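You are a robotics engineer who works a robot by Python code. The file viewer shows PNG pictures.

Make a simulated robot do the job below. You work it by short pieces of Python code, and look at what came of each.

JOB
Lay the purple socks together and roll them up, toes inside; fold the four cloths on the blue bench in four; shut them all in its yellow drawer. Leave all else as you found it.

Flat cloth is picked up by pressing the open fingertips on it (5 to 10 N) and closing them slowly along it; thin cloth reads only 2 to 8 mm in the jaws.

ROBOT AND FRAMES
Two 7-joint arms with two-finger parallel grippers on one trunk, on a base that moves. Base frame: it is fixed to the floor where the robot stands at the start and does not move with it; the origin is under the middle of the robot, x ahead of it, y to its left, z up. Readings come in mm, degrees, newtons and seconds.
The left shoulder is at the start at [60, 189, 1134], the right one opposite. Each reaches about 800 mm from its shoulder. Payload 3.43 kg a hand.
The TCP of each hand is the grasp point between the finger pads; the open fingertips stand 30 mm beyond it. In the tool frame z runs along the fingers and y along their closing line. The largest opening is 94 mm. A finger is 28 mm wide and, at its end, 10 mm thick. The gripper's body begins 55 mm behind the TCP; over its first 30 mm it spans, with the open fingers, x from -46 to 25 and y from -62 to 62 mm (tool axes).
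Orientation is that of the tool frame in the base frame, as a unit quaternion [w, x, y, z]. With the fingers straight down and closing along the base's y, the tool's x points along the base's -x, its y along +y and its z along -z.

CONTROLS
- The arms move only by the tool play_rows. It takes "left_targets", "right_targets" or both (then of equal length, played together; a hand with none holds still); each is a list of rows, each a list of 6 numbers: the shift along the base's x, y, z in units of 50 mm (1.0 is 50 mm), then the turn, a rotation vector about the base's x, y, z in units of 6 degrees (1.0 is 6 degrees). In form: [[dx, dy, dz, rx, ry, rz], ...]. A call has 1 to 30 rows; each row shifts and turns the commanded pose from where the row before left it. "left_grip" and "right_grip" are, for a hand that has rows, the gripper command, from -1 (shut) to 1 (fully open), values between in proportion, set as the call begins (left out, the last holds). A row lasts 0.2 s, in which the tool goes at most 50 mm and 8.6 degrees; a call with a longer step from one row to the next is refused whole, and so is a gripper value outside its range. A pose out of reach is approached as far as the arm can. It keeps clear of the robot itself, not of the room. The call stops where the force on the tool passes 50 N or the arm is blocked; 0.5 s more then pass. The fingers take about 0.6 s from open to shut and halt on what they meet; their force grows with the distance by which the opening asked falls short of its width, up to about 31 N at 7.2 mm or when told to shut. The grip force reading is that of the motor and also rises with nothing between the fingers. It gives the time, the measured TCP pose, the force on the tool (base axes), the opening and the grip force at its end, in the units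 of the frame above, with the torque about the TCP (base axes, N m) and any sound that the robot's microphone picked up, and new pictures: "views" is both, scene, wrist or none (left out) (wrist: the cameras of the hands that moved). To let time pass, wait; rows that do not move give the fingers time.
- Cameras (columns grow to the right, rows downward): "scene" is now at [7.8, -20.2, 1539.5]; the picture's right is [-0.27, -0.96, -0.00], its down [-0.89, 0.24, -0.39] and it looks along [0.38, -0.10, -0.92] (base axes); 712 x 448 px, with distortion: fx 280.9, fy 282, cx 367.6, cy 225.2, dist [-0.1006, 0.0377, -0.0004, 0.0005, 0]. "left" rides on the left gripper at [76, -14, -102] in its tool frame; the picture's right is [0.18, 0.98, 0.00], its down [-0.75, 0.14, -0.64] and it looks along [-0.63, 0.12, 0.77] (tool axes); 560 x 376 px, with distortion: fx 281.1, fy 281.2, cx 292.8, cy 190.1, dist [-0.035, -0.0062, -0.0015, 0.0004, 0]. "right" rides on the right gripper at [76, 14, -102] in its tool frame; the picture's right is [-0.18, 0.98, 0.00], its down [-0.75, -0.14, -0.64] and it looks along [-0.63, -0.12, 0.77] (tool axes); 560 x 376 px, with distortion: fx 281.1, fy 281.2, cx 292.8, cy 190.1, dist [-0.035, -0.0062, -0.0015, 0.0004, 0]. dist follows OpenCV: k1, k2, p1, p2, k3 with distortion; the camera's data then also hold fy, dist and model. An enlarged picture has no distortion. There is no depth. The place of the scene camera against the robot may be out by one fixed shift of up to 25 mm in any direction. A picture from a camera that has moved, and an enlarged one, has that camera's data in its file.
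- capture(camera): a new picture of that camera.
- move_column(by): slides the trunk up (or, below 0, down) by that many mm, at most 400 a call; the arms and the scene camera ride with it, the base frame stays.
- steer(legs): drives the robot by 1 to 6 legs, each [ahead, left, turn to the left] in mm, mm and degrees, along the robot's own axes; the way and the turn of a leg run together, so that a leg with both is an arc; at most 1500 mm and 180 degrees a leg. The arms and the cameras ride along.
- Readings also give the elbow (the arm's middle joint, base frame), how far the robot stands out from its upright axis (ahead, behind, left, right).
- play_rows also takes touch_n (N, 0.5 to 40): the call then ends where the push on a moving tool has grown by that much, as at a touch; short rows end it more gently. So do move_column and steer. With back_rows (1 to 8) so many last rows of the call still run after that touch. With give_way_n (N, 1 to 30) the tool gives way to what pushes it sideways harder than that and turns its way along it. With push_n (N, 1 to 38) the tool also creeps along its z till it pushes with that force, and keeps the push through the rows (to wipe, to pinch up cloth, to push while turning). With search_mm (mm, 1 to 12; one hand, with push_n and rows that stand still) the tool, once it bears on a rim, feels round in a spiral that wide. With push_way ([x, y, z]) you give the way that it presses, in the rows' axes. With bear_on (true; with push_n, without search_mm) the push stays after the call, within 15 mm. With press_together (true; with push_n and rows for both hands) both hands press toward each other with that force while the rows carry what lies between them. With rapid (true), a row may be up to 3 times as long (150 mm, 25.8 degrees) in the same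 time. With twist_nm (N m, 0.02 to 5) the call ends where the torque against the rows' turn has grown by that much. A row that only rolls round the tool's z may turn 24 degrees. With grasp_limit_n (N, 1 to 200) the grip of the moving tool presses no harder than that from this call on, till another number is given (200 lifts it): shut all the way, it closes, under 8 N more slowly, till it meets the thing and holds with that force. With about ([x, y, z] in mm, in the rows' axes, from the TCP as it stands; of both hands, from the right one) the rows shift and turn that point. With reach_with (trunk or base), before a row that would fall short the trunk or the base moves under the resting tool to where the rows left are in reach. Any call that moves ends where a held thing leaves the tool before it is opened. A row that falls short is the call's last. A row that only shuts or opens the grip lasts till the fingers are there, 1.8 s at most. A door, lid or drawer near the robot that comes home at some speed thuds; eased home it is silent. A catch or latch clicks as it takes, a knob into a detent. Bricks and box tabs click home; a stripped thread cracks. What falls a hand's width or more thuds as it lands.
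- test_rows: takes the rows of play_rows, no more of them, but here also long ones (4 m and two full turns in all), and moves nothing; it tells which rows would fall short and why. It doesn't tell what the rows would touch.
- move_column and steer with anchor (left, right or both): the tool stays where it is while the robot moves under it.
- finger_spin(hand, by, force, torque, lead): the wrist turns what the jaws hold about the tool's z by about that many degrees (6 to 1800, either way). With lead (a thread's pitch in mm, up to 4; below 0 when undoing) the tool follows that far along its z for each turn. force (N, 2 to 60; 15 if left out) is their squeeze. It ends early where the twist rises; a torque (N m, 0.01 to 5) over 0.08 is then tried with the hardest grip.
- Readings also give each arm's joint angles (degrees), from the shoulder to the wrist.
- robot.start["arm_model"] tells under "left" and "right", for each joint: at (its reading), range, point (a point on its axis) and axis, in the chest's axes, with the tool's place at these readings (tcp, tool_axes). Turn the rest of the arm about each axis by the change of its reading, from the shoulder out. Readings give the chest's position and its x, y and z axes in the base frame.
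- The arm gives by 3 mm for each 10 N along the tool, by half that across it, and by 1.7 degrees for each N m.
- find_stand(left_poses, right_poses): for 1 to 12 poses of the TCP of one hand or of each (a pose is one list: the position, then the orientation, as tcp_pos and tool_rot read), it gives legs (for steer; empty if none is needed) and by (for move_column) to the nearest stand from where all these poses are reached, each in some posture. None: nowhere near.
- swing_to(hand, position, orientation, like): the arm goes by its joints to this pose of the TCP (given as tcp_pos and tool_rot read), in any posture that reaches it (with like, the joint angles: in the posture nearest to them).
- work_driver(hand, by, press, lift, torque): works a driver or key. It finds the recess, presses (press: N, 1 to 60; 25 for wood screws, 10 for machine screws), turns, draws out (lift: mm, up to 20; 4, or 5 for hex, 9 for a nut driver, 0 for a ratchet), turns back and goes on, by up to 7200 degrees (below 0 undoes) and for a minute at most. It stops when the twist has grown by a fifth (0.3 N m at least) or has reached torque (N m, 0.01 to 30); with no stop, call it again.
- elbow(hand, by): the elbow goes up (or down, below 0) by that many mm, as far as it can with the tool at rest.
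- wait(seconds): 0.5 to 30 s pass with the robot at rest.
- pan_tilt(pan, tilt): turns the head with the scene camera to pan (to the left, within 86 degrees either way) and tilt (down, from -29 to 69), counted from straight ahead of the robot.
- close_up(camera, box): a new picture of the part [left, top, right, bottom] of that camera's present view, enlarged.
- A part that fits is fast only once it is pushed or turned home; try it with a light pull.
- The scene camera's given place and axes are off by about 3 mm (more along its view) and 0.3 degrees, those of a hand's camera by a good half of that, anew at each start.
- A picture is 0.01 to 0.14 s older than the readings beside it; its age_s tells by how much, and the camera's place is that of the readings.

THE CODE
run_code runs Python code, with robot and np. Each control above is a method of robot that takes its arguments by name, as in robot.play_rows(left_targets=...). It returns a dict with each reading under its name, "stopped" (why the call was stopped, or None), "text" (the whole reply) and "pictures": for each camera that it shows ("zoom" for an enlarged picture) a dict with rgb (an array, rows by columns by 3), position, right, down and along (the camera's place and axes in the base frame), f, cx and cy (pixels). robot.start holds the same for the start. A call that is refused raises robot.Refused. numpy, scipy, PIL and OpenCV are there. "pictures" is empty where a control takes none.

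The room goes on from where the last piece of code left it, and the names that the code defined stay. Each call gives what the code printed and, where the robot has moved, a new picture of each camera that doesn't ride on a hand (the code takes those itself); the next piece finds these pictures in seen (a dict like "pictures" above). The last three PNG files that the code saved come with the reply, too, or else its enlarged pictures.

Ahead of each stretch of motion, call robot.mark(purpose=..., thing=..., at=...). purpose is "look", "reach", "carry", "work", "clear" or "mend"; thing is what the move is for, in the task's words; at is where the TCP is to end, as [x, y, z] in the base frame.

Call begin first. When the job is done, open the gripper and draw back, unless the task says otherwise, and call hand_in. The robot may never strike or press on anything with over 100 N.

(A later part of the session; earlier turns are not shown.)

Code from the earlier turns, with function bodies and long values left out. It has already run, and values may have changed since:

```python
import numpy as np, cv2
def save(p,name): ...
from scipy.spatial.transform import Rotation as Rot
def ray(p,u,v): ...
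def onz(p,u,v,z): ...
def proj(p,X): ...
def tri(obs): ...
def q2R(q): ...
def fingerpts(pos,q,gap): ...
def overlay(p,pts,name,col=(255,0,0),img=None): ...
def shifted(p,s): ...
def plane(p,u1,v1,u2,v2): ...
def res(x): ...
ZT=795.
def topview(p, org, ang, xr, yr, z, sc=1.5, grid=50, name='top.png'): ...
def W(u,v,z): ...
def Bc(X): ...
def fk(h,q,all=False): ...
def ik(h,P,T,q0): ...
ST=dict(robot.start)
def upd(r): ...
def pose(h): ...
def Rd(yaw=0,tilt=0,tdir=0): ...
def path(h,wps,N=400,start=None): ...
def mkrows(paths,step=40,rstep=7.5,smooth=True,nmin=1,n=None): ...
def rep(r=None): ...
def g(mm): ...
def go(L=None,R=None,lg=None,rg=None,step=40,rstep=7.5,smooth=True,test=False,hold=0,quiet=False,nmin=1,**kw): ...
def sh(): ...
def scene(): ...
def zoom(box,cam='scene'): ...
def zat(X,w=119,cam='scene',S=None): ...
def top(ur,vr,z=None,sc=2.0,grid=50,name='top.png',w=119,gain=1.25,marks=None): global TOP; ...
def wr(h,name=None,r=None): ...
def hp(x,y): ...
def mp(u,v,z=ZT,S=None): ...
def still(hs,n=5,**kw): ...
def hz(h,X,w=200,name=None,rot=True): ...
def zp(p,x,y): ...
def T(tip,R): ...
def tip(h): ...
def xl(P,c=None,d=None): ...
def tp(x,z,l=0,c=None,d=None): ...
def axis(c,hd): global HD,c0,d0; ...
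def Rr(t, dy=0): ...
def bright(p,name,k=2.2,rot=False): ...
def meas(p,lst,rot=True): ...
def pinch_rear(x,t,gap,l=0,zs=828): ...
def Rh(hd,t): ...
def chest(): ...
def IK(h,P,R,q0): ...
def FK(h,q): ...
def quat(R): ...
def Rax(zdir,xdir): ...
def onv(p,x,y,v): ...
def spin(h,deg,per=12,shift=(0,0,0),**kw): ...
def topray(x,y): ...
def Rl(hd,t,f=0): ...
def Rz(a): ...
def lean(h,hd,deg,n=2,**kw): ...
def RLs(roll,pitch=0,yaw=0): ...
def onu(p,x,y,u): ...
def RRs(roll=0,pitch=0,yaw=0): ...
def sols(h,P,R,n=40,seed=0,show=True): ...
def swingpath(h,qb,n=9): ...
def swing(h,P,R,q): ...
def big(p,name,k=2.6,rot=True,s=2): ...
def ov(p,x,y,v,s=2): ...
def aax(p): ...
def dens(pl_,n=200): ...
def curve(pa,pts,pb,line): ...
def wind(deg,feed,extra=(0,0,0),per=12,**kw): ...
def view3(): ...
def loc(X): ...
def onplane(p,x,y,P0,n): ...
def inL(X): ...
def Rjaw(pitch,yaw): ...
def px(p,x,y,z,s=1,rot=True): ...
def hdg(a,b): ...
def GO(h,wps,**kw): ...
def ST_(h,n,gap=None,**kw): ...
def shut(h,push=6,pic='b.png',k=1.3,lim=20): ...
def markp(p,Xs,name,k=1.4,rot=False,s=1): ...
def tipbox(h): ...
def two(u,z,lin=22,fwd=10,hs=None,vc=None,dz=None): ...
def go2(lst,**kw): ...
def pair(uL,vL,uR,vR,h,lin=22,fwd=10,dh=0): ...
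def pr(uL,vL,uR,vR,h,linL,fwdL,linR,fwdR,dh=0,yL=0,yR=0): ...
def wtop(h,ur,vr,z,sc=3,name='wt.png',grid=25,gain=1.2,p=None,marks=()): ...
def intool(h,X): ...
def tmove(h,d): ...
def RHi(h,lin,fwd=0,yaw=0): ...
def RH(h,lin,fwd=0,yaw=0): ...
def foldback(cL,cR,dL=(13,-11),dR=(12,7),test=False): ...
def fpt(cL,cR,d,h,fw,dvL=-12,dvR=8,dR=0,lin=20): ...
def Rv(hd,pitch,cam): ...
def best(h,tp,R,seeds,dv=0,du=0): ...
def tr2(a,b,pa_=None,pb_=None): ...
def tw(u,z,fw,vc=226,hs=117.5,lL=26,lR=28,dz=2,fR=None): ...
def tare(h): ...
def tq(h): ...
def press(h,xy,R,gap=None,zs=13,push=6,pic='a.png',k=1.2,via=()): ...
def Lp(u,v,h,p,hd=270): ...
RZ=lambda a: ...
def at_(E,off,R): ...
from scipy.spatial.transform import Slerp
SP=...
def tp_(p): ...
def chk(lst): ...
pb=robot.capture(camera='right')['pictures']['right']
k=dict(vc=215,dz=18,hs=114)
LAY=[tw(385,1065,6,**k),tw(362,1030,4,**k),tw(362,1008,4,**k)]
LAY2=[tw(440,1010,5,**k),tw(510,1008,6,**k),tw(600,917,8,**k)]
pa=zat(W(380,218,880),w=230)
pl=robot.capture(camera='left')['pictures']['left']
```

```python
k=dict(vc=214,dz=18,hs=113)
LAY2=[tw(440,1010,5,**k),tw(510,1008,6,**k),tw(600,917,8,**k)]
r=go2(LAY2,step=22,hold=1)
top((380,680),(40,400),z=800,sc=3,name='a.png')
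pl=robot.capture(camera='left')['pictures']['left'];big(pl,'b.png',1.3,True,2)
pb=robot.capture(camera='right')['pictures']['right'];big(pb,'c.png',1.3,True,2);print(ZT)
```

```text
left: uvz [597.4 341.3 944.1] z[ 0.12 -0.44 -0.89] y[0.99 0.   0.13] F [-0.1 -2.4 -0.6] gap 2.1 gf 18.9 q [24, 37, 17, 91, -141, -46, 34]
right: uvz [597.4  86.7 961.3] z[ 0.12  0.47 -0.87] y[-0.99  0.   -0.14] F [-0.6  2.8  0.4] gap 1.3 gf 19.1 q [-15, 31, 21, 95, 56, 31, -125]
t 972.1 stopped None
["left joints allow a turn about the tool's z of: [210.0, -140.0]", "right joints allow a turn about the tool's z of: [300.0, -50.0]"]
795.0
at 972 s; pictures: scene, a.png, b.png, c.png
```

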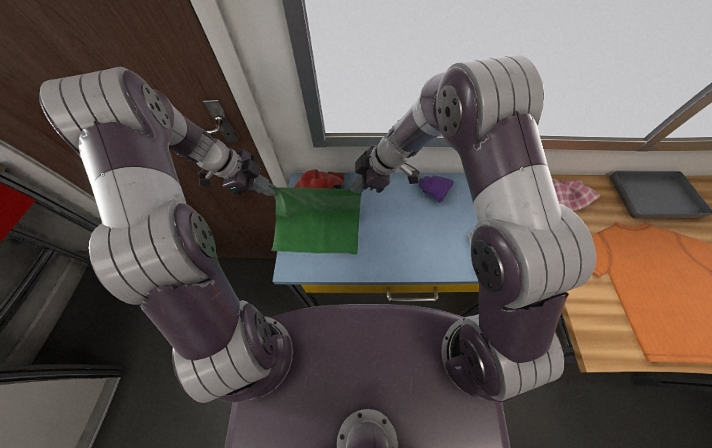

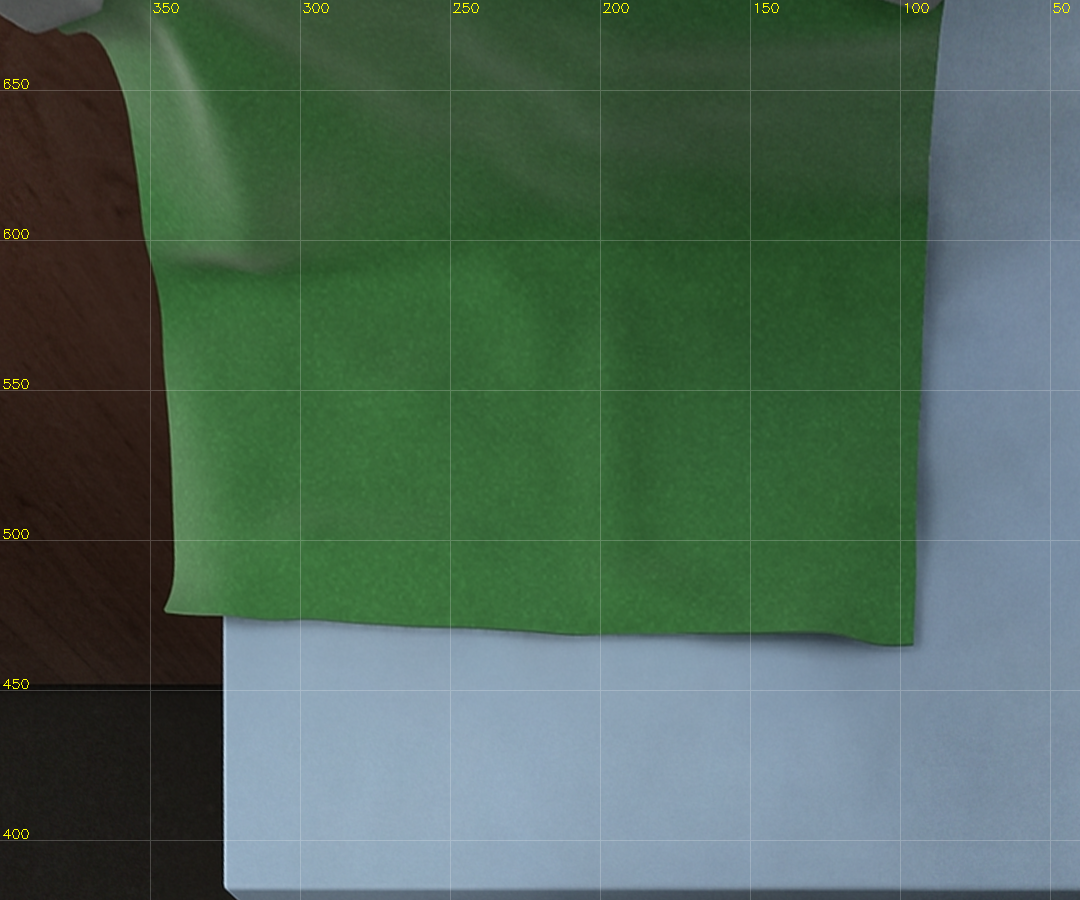

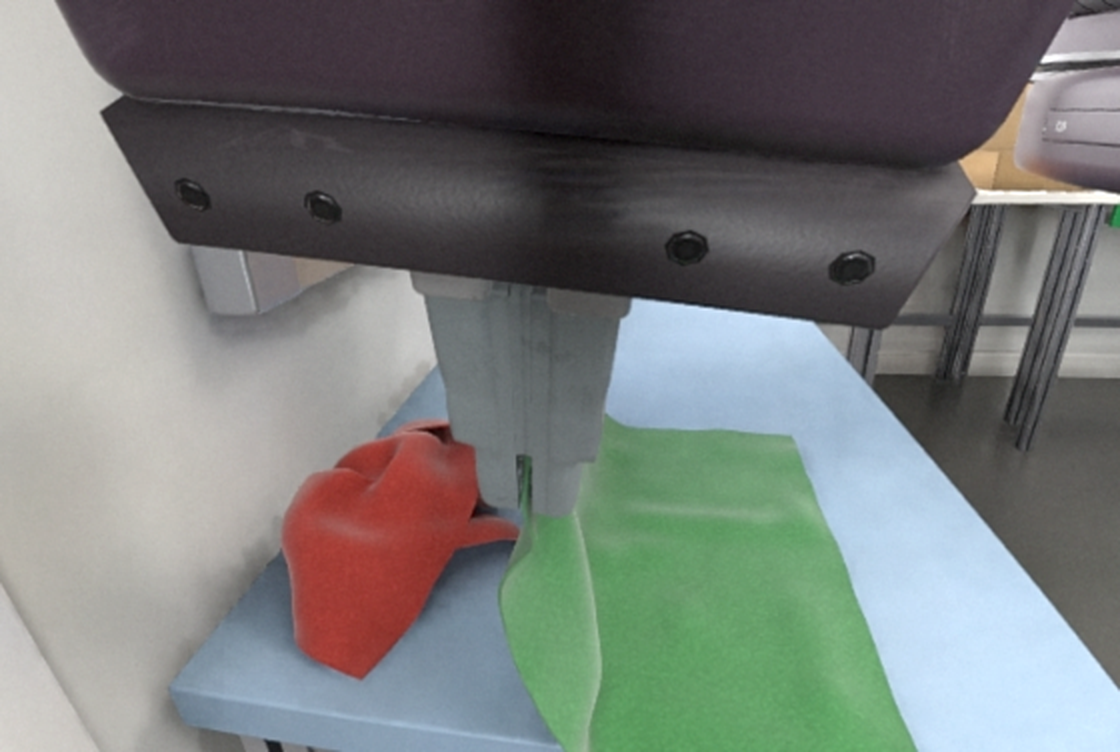

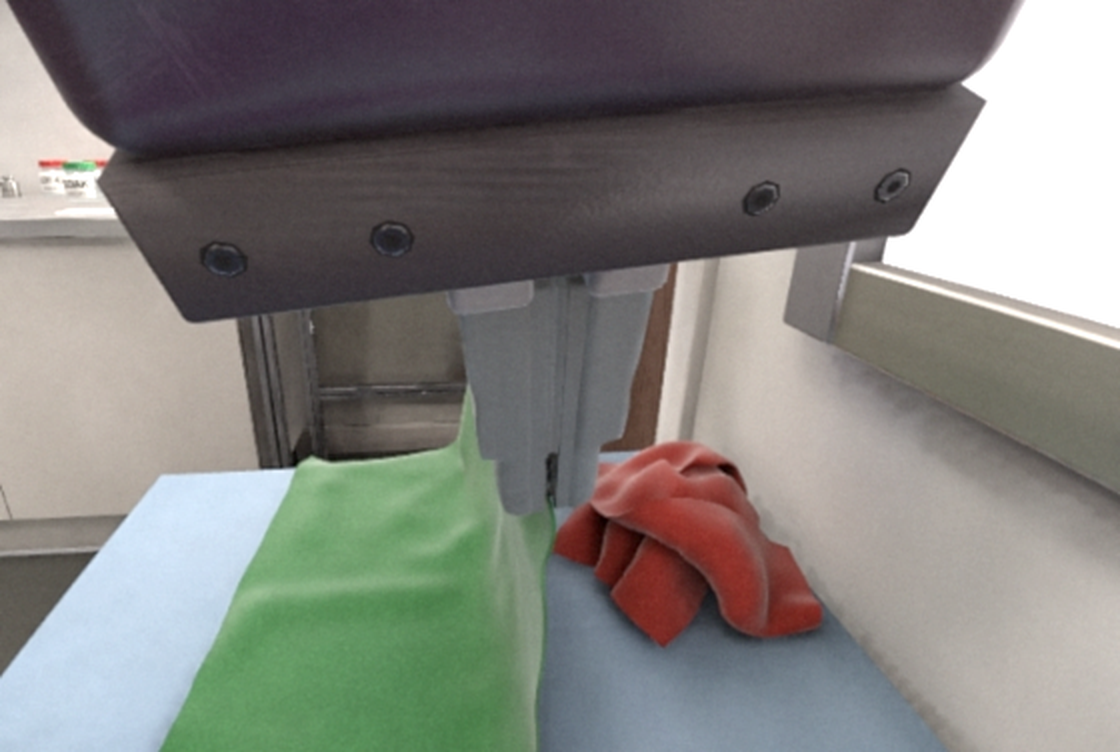

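```python
cL=(476,345);cR=(465,96)
kk=dict(dR=-3,lin=24,dvL=-17,dvR=6)
F1=[fpt(cL,cR,98,96,12,**kk),fpt(cL,cR,63,62,16,**kk),fpt(cL,cR,16,16,22,**kk),fpt(cL,cR,9,15,24,**kk)]
chk(F1);go2(F1,test=True)
for f in F1: print(tp_(f[0]).round(0),tp_(f[1]).round(0))
pr_=zat(W(*tip('right')),w=200,cam='right');big(pr_,'a.png',1.4,True,2)
pa=zat(W(*tip('right')),w=119);big(pa,'b.png',1.4,False,2)
```

```text
d 226 left [24, 32, 25, 97, -133, -37, 20] e0.0 right [-20, 18, 41, 95, 74, 18, -140] e0.0 
d 226 left [28, 27, 38, 98, -118, -33, -2] e0.0 right [-24, 1, 74, 81, 93, 15, -157] e0.0 
d 226 left [35, 21, 60, 92, -99, -32, -31] e0.0 right [-29, -9, 95, 72, 111, 12, -172] e26.6 
d 226 left [37, 19, 64, 92, -96, -33, -37] e0.0 right [-30, -11, 95, 73, 111, 11, -172] e38.1 
5 right hand would fall short: row 5 (row 5: joint 3, 7 at its end (1 is at the shoulder); short by 33.0 mm and 5.0 degrees; another posture of the arm reaches the last pose; with reach_with the robot looks for a place from which the rows are in reach)
[574. 324. 894.] [560.  98. 900.]
[539. 325. 860.] [525.  99. 866.]
[492. 327. 814.] [478. 101. 820.]
[485. 328. 812.] [471. 102. 818.]
at 972 s; pictures: scene, a.png, b.png
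```

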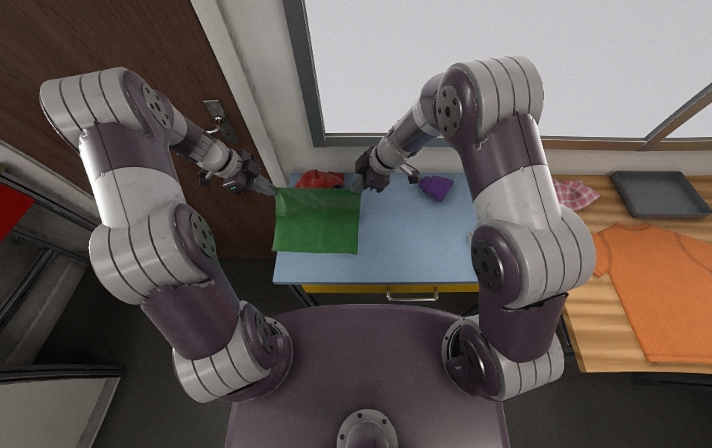

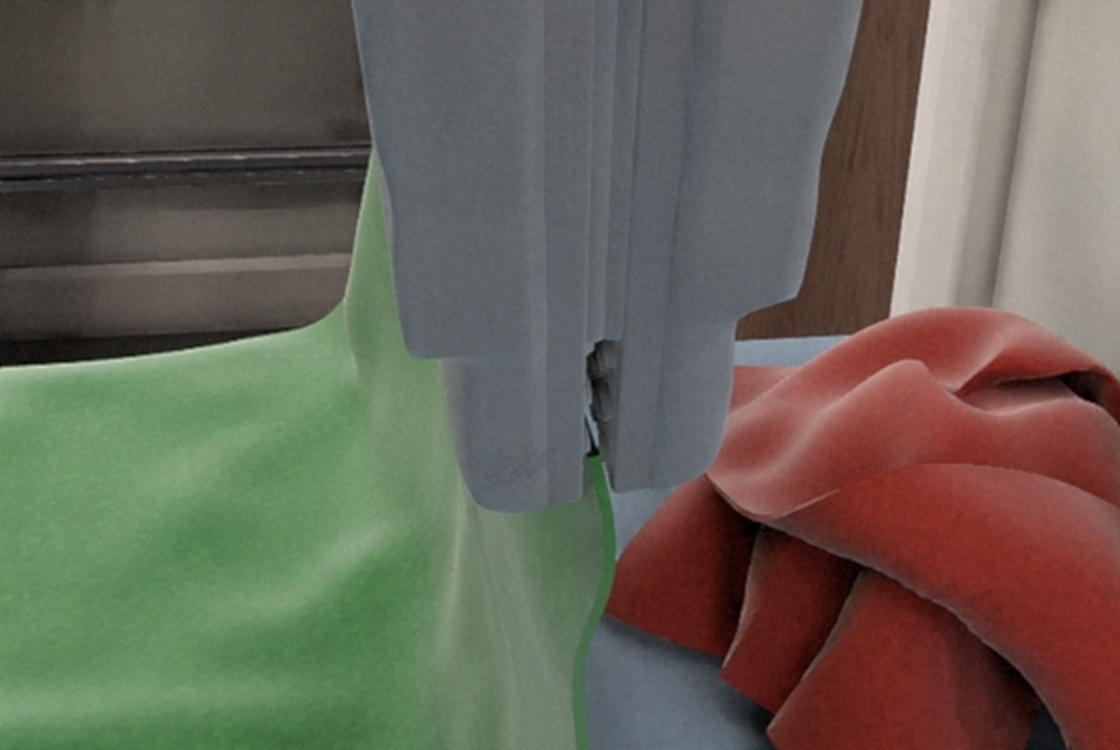

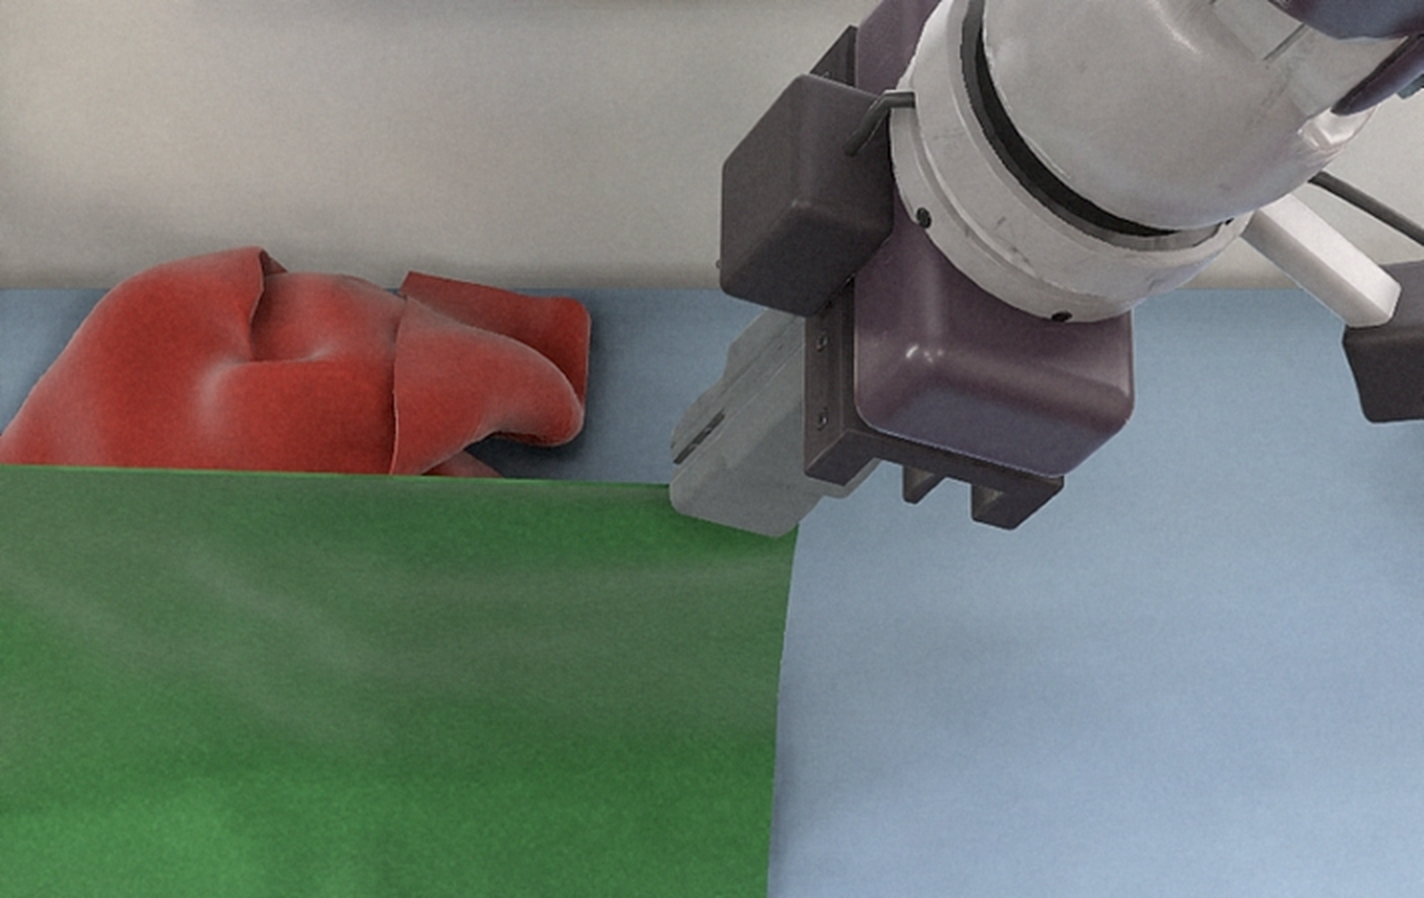

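```python
def fp2(cL,cR,d,h,fwL,fwR,dvL=-17,dvR=6,dR=0,lin=24,linR=None,dh=0,yR=0):
    cL=np.array(cL,float);cR=np.array(cR,float)
    yaw=-np.degrees(np.arctan2(cL[0]-cR[0],cL[1]-cR[1]));a=np.radians(yaw);f=np.array([np.cos(a),np.sin(a)])
    pL=cL+[0,dvL]+f*d;pR=cR+[0,dvR]+f*(d+dR)
    return pr(pL[0],pL[1],pR[0],pR[1],h,lin,fwL,lin if linR is None else linR,fwR,dh,yaw,yaw+yR)
for linR in (14,24,34):
  for fR in (0,6,12,18):
    F=[fp2(cL,cR,98,96,12,6,dR=-3,linR=linR),fp2(cL,cR,63,62,16,min(fR,8),dR=-3,linR=linR),fp2(cL,cR,16,16,22,fR,dR=-3,linR=linR),fp2(cL,cR,0,18,24,fR,dR=-3,linR=linR)]
    q=np.array(ST['right_joint angles'],float)
    for a,b in F: q,e=IK('right',b[0],b[1],q)
    rows=mkrows({'left':path('left',[a for a,b in F]),'right':path('right',[b for a,b in F])},20,7.5)
    t=robot.test_rows(left_targets=rows['left'].tolist(),right_targets=rows['right'].tolist())['text']
    print(linR,fR,q.round(0).astype(int).tolist(),round(e,1),t[:130])
```

```text
14 0 [-30, 23, 48, 95, 61, 14, -117] 0.0 every row is in reach
14 6 [-32, 10, 67, 86, 64, 9, -118] 0.0 every row is in reach
14 12 [-35, -2, 83, 78, 61, 5, -114] 0.0 every row is in reach
14 18 [-38, 20, 50, 106, 2, -20, -53] 0.0 every row is in reach
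24 0 [-24, 19, 56, 93, 89, 21, -150] 0.0 every row is in reach
24 6 [-26, 8, 72, 86, 99, 19, -159] 0.0 every row is in reach
24 12 [-28, -6, 90, 77, 105, 15, -164] 0.0 every row is in reach
24 18 [-30, -11, 95, 75, 113, 13, -172] 14.5 right hand would fall short: row 9, 10 (row 9: joint 3, 7 at its end (1 is at the shoulder); short by 5.0 mm and 1.0 degrees; anot
34 0 [-18, 22, 57, 94, 100, 32, -168] 0.0 every row is in reach
34 6 [-19, 9, 76, 84, 104, 30, -172] 0.0 every row is in reach
34 12 [-21, -6, 95, 74, 105, 28, -172] 2.6 every row is in reach
34 18 [-22, -8, 95, 74, 105, 26, -172] 27.7 right hand would fall short: row 9, 10 (row 9: joint 3, 7 at its end (1 is at the shoulder); short by 15.0 mm and 3.0 degrees; ano
at 972 s; pictures: scene
```

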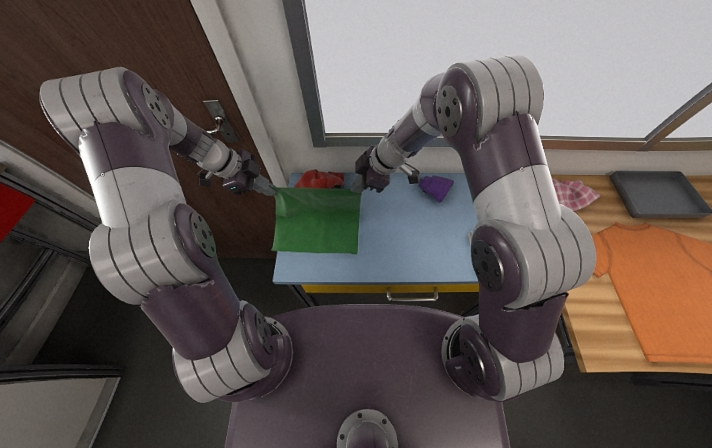

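```python
kk=dict(dR=-3,linR=18,dvL=-17,dvR=7)
F=[fp2(cL,cR,98,96,12,7,**{**kk,'linR':24,'dh':5}),fp2(cL,cR,63,62,16,9,**{**kk,'linR':21,'dh':3}),fp2(cL,cR,18,18,22,12,**kk)]
robot.mark(purpose='work',thing='green cloth: first fold',at=F[-1][0][0].tolist())
r=go2(F,step=16,hold=1)
top((400,660),(40,400),z=802,sc=3,name='a.png')
pl=zat(W(500,320,805),w=400,cam='left');big(pl,'b.png',1.3,True,2)
pb=zat(W(490,105,805),w=400,cam='right');big(pb,'c.png',1.3,True,2)
```

```text
left: uvz [485.1 339.5 840.3] z[ 0.33 -0.42 -0.85] y[ 0.93 -0.04  0.38] F [-0.3 -2.3 -0.7] gap 2.1 gf 18.7 q [35, 26, 50, 100, -94, -32, -37]
right: uvz [474.1  93.7 848.6] z[ 0.21  0.29 -0.93] y[-0.98  0.05 -0.2 ] F [-0.1  2.9  0.1] gap 1.3 gf 19.3 q [-31, 6, 73, 84, 105, 8, -162]
t 975.1 stopped None
["left joints allow a turn about the tool's z of: [160.0, -230.0]", "right joints allow a turn about the tool's z of: [360.0, -70.0]"]
at 975 s; pictures: scene, a.png, b.png, c.png
```

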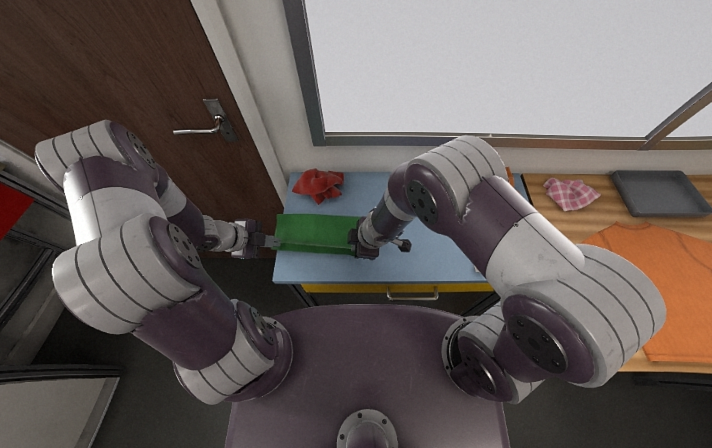

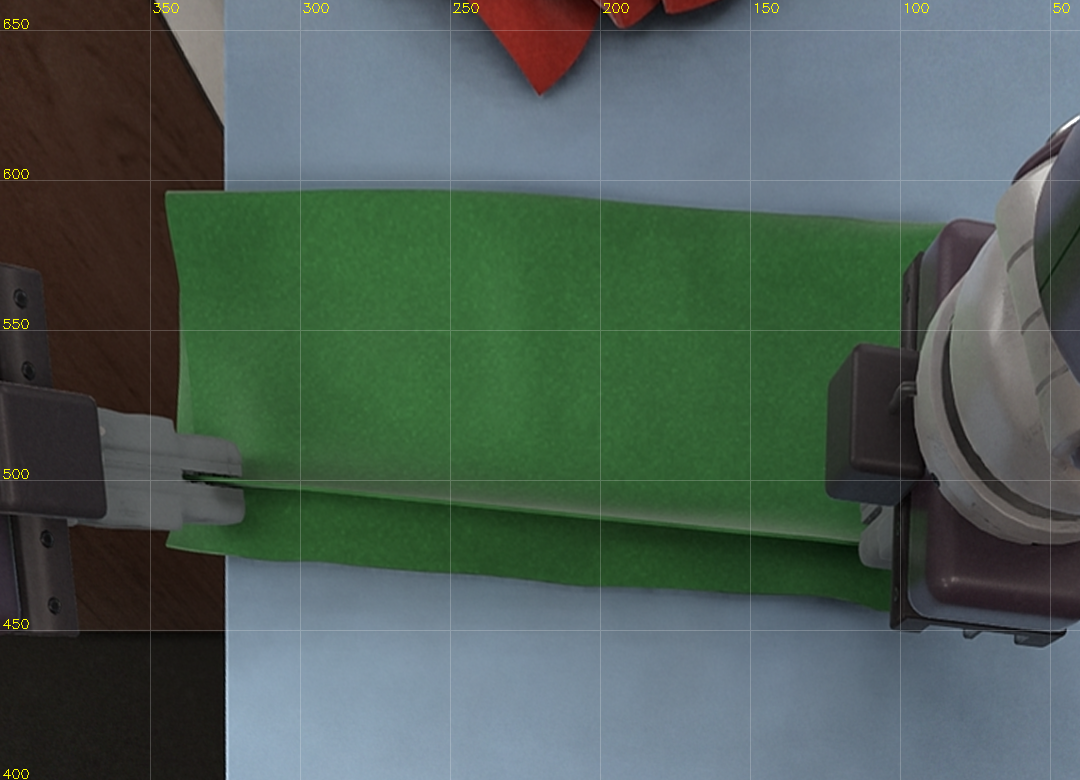

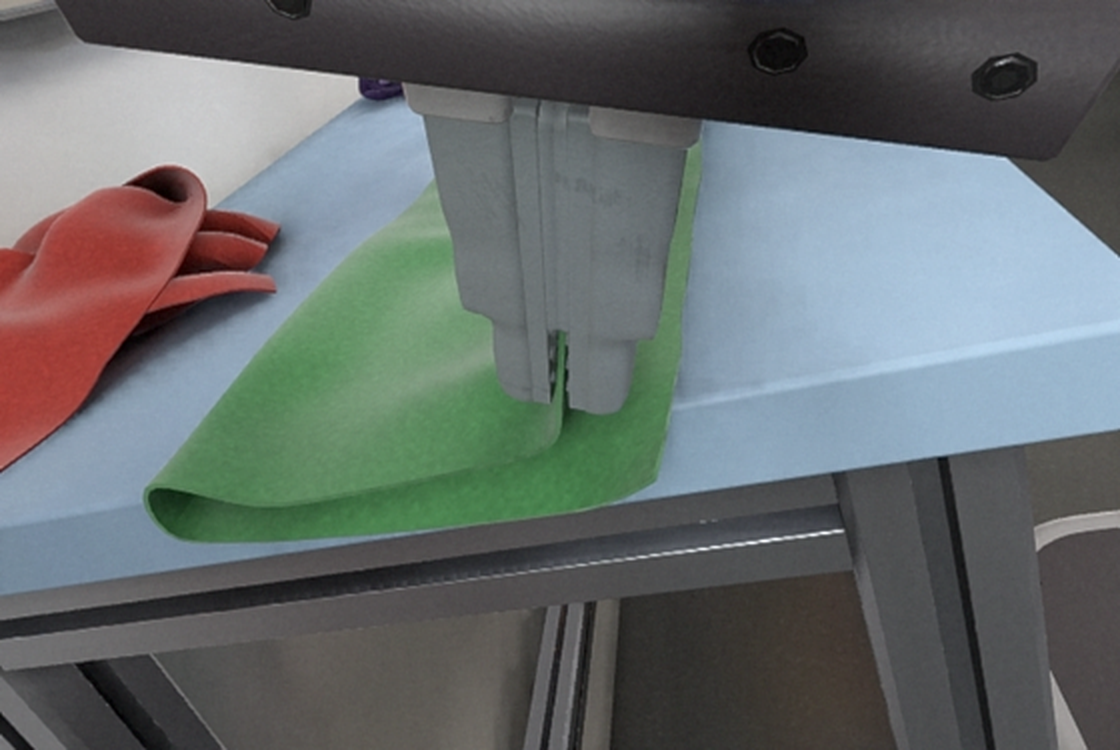

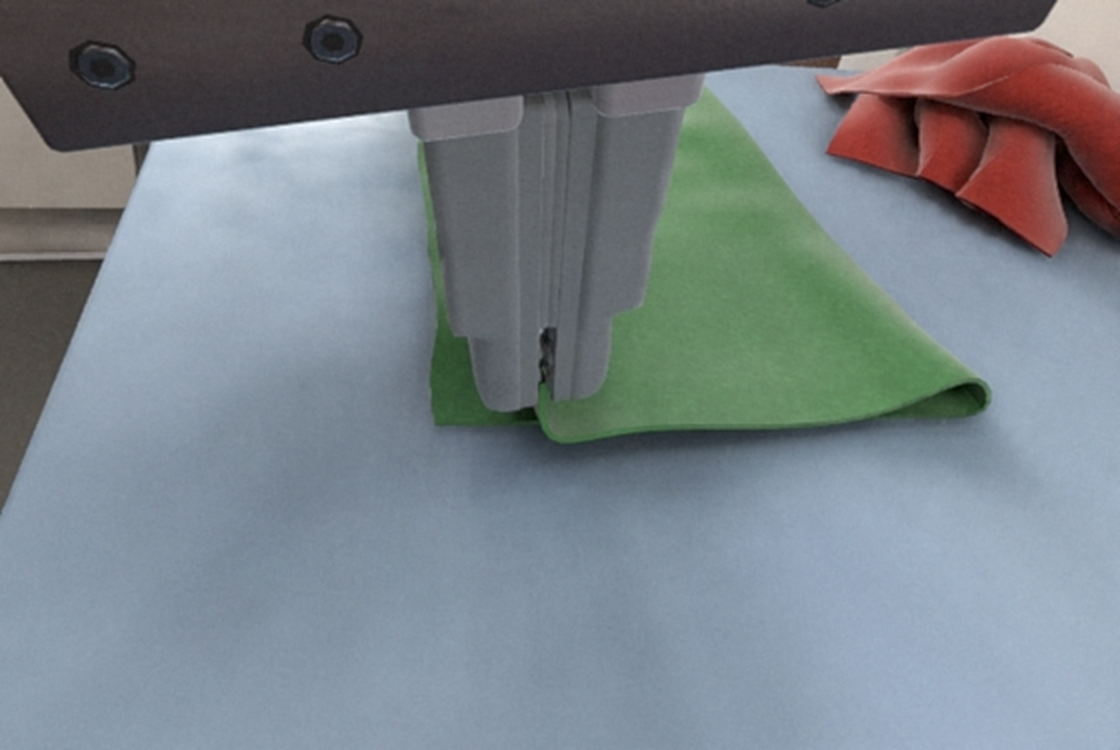

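```python
cL=(477,345);cR=(460,96)
kk=dict(dR=-6,linR=18,dvL=-17,dvR=7)
r=go2([fp2(cL,cR,15,16,24,12,**kk)],step=6,quiet=True)
robot.mark(purpose='clear',thing='green cloth',at=fp2(cL,cR,0,62,16,8,**kk)[0][0].tolist())
r=go2([fp2(cL,cR,12,19,24,12,**kk)],lg=26,rg=26,step=2.0,quiet=True)
r=go2([fp2(cL,cR,2,28,22,11,**{**kk,'dvL':-11,'dvR':1}),fp2(cL,cR,0,62,16,6,**{**kk,'dvL':20,'dvR':-22})],step=14)
top((400,660),(40,400),z=802,sc=3,name='a.png')
pl=zat(W(520,320,805),w=400,cam='left');big(pl,'b.png',1.3,True,2)
pb=zat(W(510,105,805),w=400,cam='right');big(pb,'c.png',1.3,True,2)
```

```text
left: uvz [470.3 377.7 885.8] z[ 0.23 -0.42 -0.88] y[ 0.96 -0.06  0.28] F [-0.5  0.  -0.7] gap 26.0 gf 0.1 q [40, 27, 32, 109, -120, -33, -14]
right: uvz [450.7  65.  893.9] z[ 0.13  0.3  -0.95] y[-0.99  0.07 -0.11] F [-0.2  0.5 -0.2] gap 26.4 gf 0.1 q [-26, 4, 55, 105, 86, 12, -145]
t 978.5 stopped None
["left joints allow a turn about the tool's z of: [180.0, -190.0]", "right joints allow a turn about the tool's z of: [360.0, -70.0]"]
at 978 s; pictures: scene, a.png, b.png, c.png
```

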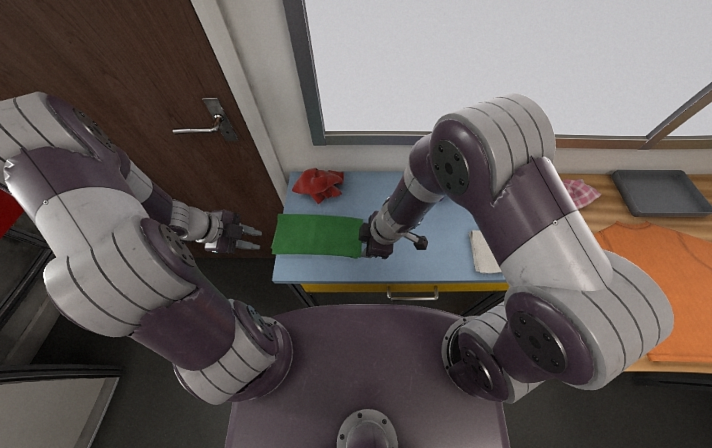

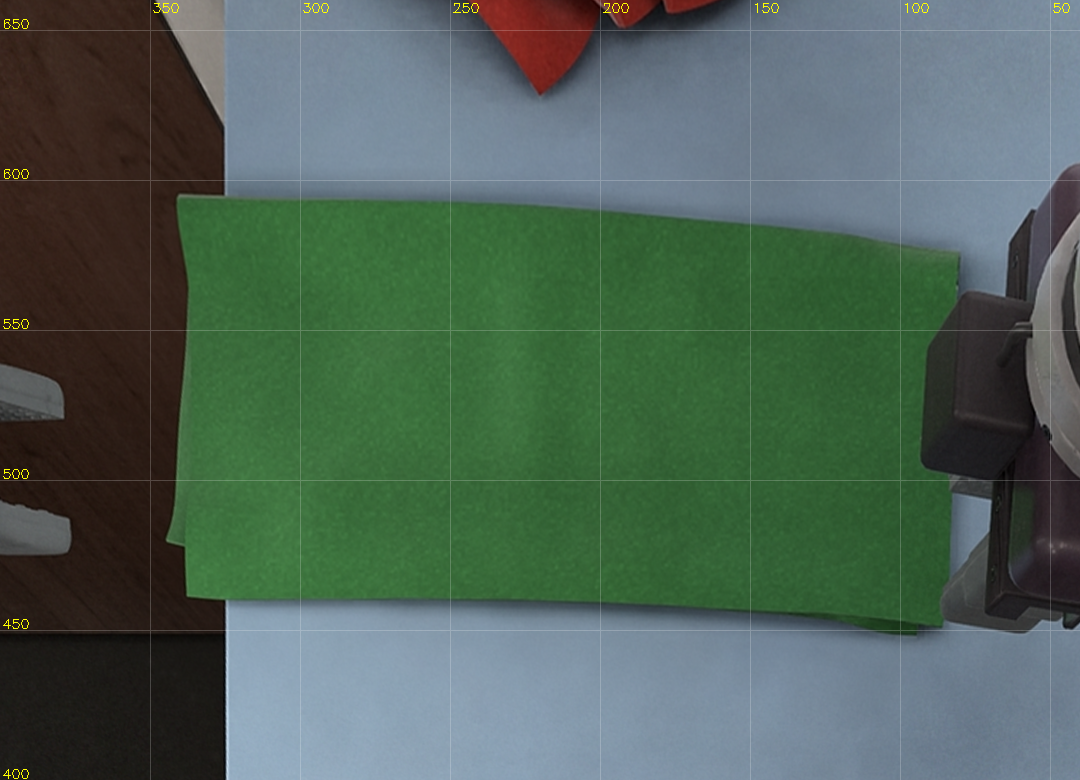

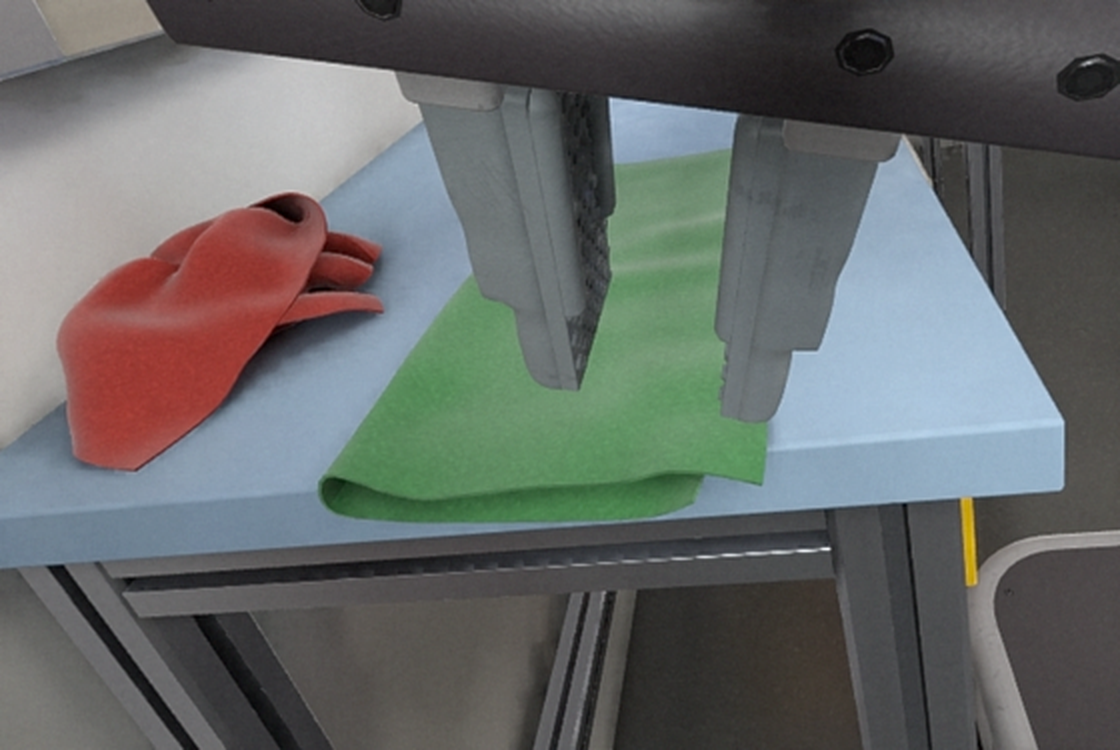

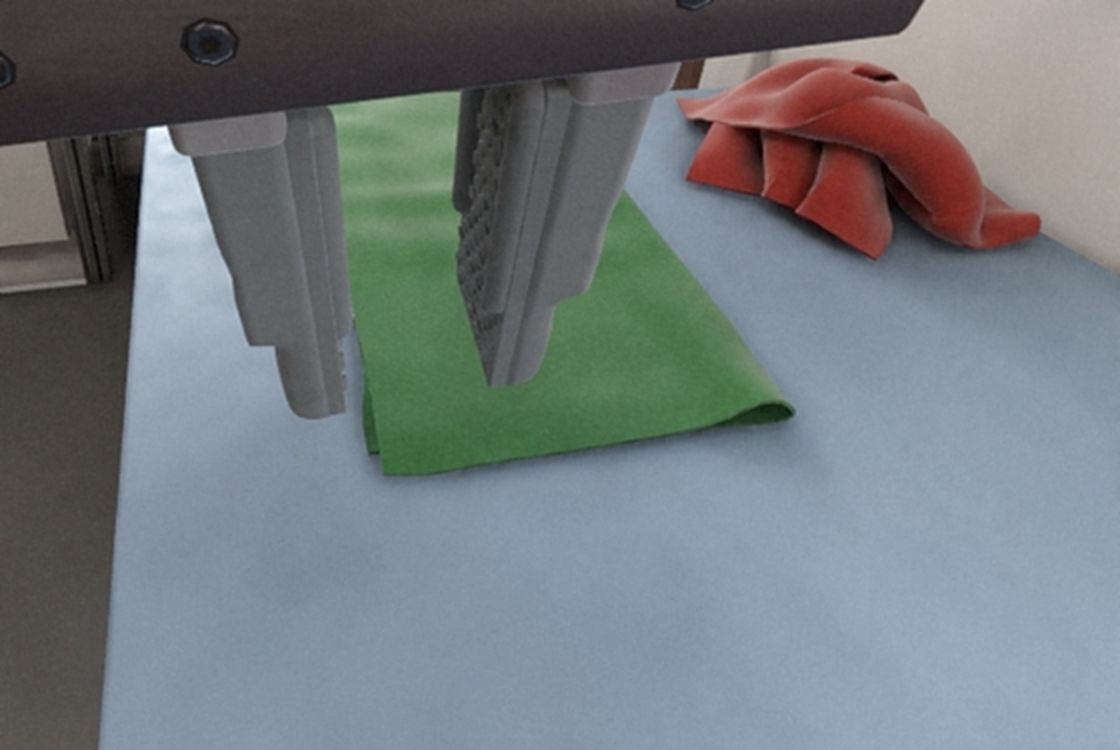

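```python
pl=zat(W(520,330,800),w=400,cam='left');big(pl,'b.png',1.4,True,2)
pa=zat(W(490,330,800),w=119);big(pa,'a.png',1.4,False,2)
for p_ in [(1060,415),(780,450),(100,510)]: print(px(pl,*p_,797.5,2))
```

```text
[386.83288492 325.70165693 797.5       ]
[459.65447099 330.21425688 797.5       ]
[678.25101298 332.35439011 797.5       ]
at 978 s; pictures: b.png, a.png
```

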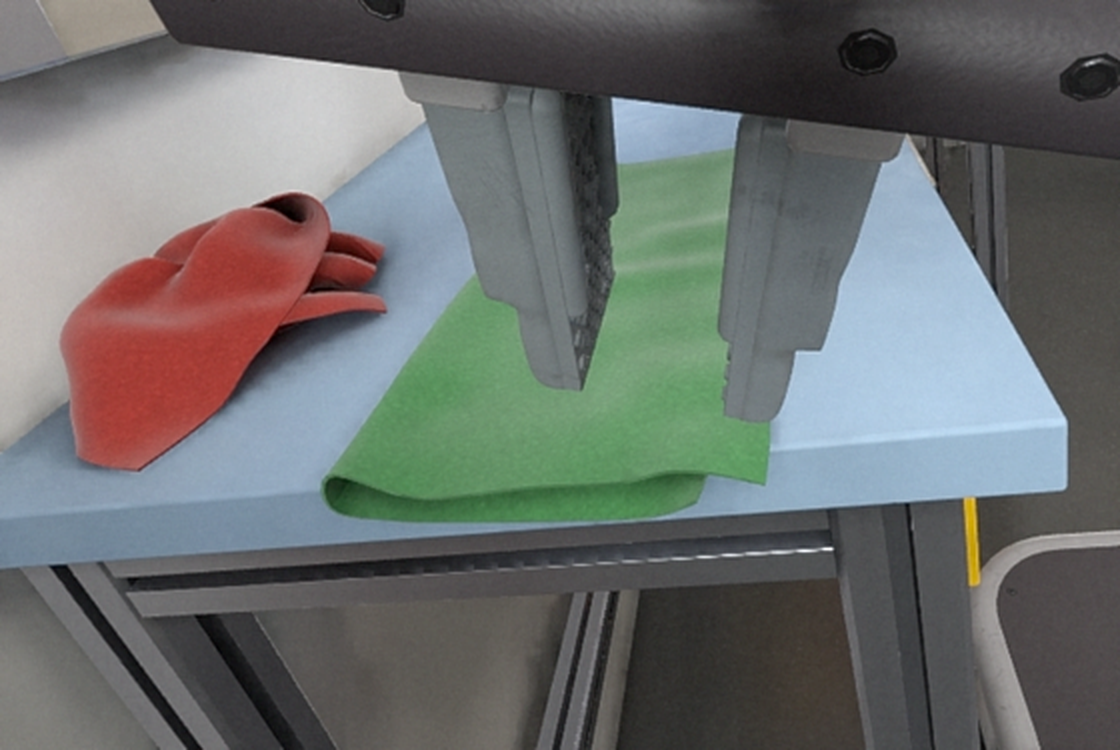

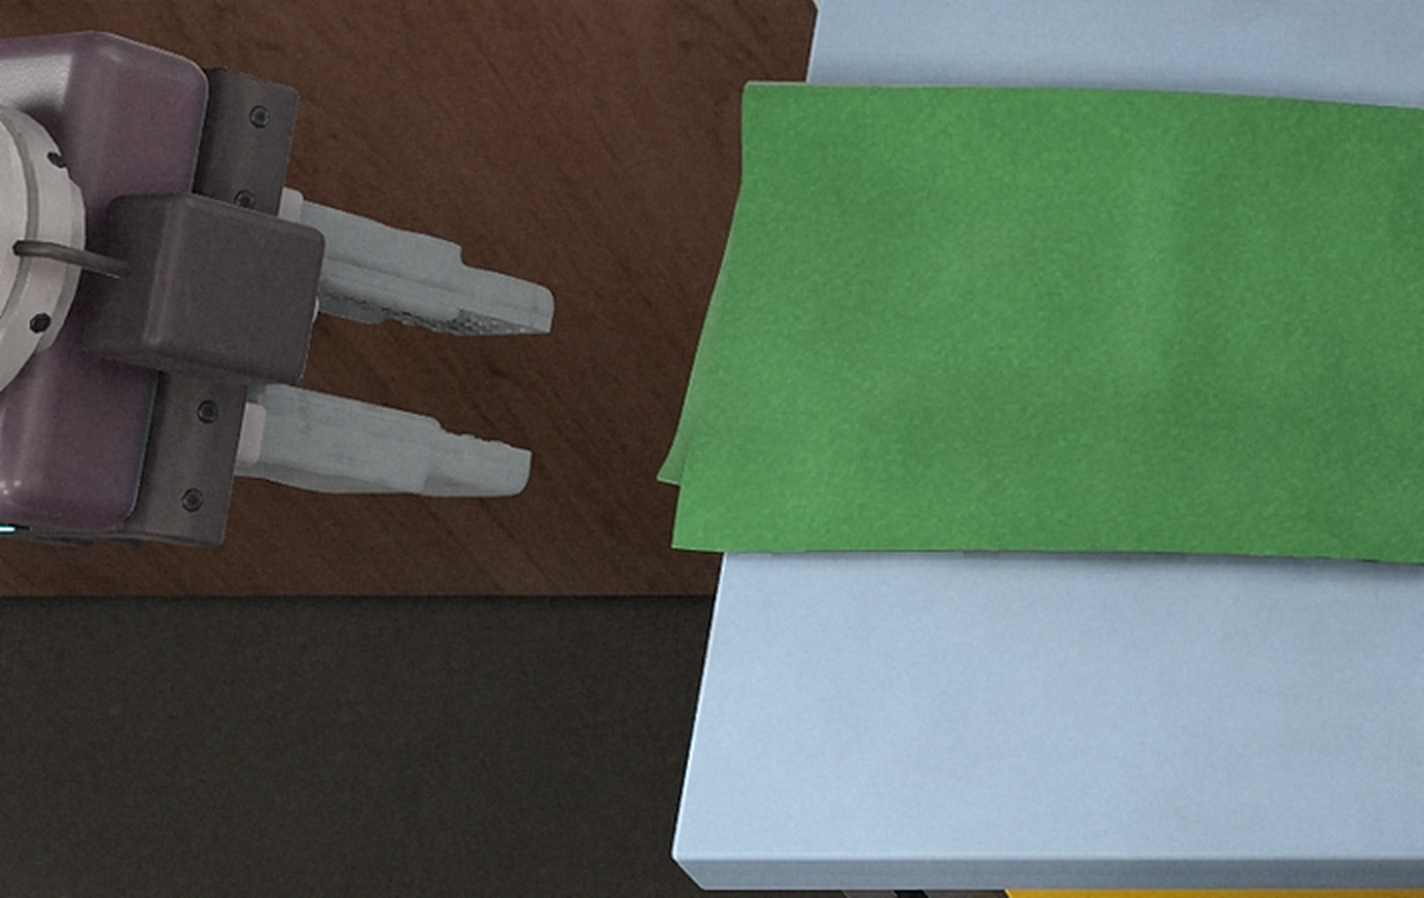

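```python
print('top corner',tr2((673,547),(766,485),pa,pl))
print('bottom corner',tr2((658,478),(697,503),pa,pl))
print('fold',tr2((745,85),(324,488),pa,pl))
print('bench corner',tr2((673,857),(1066,421),pa,pl))
top_=[zp(pl,x/2,y/2) for x,y in [(340,478),(400,497),(480,496),(560,485),(640,474),(700,474),(766,485)]]
bot_=[zp(pl,x/2,y/2) for x,y in [(340,515),(420,521),(520,522),(620,519),(670,513),(697,503)]]
for X,e in curve(pa,[(x/2,y/2) for x,y in [(742,190),(724,280),(706,370),(688,450)]],pl,top_): print('t',Bc(X).round(1),e)
for X,e in curve(pa,[(x/2,y/2) for x,y in [(715,280),(690,370),(670,440)]],pl,bot_): print('b',Bc(X).round(1),e)
print(Bc(onz(pa,724/2,552/2,797)),Bc(onz(pa,808/2,80/2,797)))
```

```text
top corner (array([464.2, 340. , 795.1]), [0.2, 0.2])
bottom corner (array([481.9, 346.2, 796.8]), [0.2, 0.2])
fold (array([590.8, 339.2, 805.6]), [0.7, 0.7])
bench corner (array([385.4, 326.3, 795.9]), [0.1, 0.1])
t [563.9 338.1 798.2] [0.1, 0.1]
t [537.7 338.6 797.7] [0.1, 0.1]
t [511.  338.4 799.4] [0.1, 0.1]
t [488.4 338.9 800.1] [0.1, 0.1]
b [540.7 343.1 791.9] [0.0, 0.0]
b [514.7 345.1 792.2] [0.1, 0.1]
b [494.3 346.3 793.5] [0.1, 0.1]
[462.15088912 326.59802036 797.        ] [598.50972698 326.34167009 797.        ]
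at 978 s; pictures: none, as the robot has not moved
```

```python
Rg=Rv(267,20,1);uc=532
Lw=[T((505,385,845),Slerp([0,1],Rot.concatenate([pose('left')[1],Rg]))(0.5)),T((uc+2,378,812),Rg),T((uc+1.5,358,803),Rg)]
Rw=[T((490,-90,905),Rd(10,6,90)),T((570,-280,905),Rd(-70,3,0)),T((590,-330,895),Rd(-90,2.5,0))]
chk(list(zip(Lw,Rw)))
go(L=Lw,R=Rw,test=True)
```

```text
d 479 left [48, 50, 27, 84, -131, -63, -45] e0.0 right [0, 13, 32, 112, 15, 24, -24] e0.0 
d 666 left [43, 85, 11, 49, -139, -96, -66] e0.0 right [23, 29, 24, 91, 2, 33, 45] e0.0 
d 696 left [41, 84, 13, 52, -137, -93, -68] e0.0 right [28, 38, 20, 81, 2, 39, 60] e0.0 
24 every row is in reach
at 978 s; pictures: scene
```

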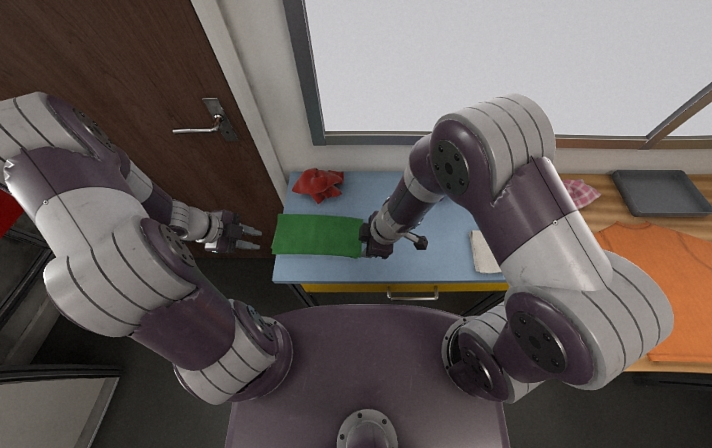

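```python
robot.mark(purpose='reach',thing='green cloth, overhanging end',at=T((uc,327.5,798.5),Rg)[0].tolist())
r=go(L=Lw,R=Rw,lg=40,rg=30,step=35,rstep=8)
pl=zat(W(uc,338,798),w=240,cam='left');big(pl,'b.png',1.4,True,2)
pa=zat(W(uc,330,800),w=119);big(pa,'a.png',1.4,False,2)
pb=robot.capture(camera='right')['pictures']['right'];big(pb,'c.png',1.2,True,2)
```

```text
left: uvz [534.6 385.4 813.3] z[-0.05 -0.94 -0.35] y[-0.02 -0.34  0.94] F [-0.8  0.  -0.2] gap 40.1 gf 0.1 q [41, 82, 17, 50, -138, -93, -68]
right: uvz [ 588.6 -330.5  924.7] z[ 0.05 -0.   -1.  ] y[ 1.   -0.    0.05] F [ 0.   0.8 -0.3] gap 30.4 gf 0.1 q [28, 54, -14, 102, 2, 35, 60]
t 983.7 stopped None
["left joints allow a turn about the tool's z of: [110.0, -240.0]", "right joints allow a turn about the tool's z of: [110.0, -230.0]"]
at 984 s; pictures: scene, b.png, a.png, c.png
```

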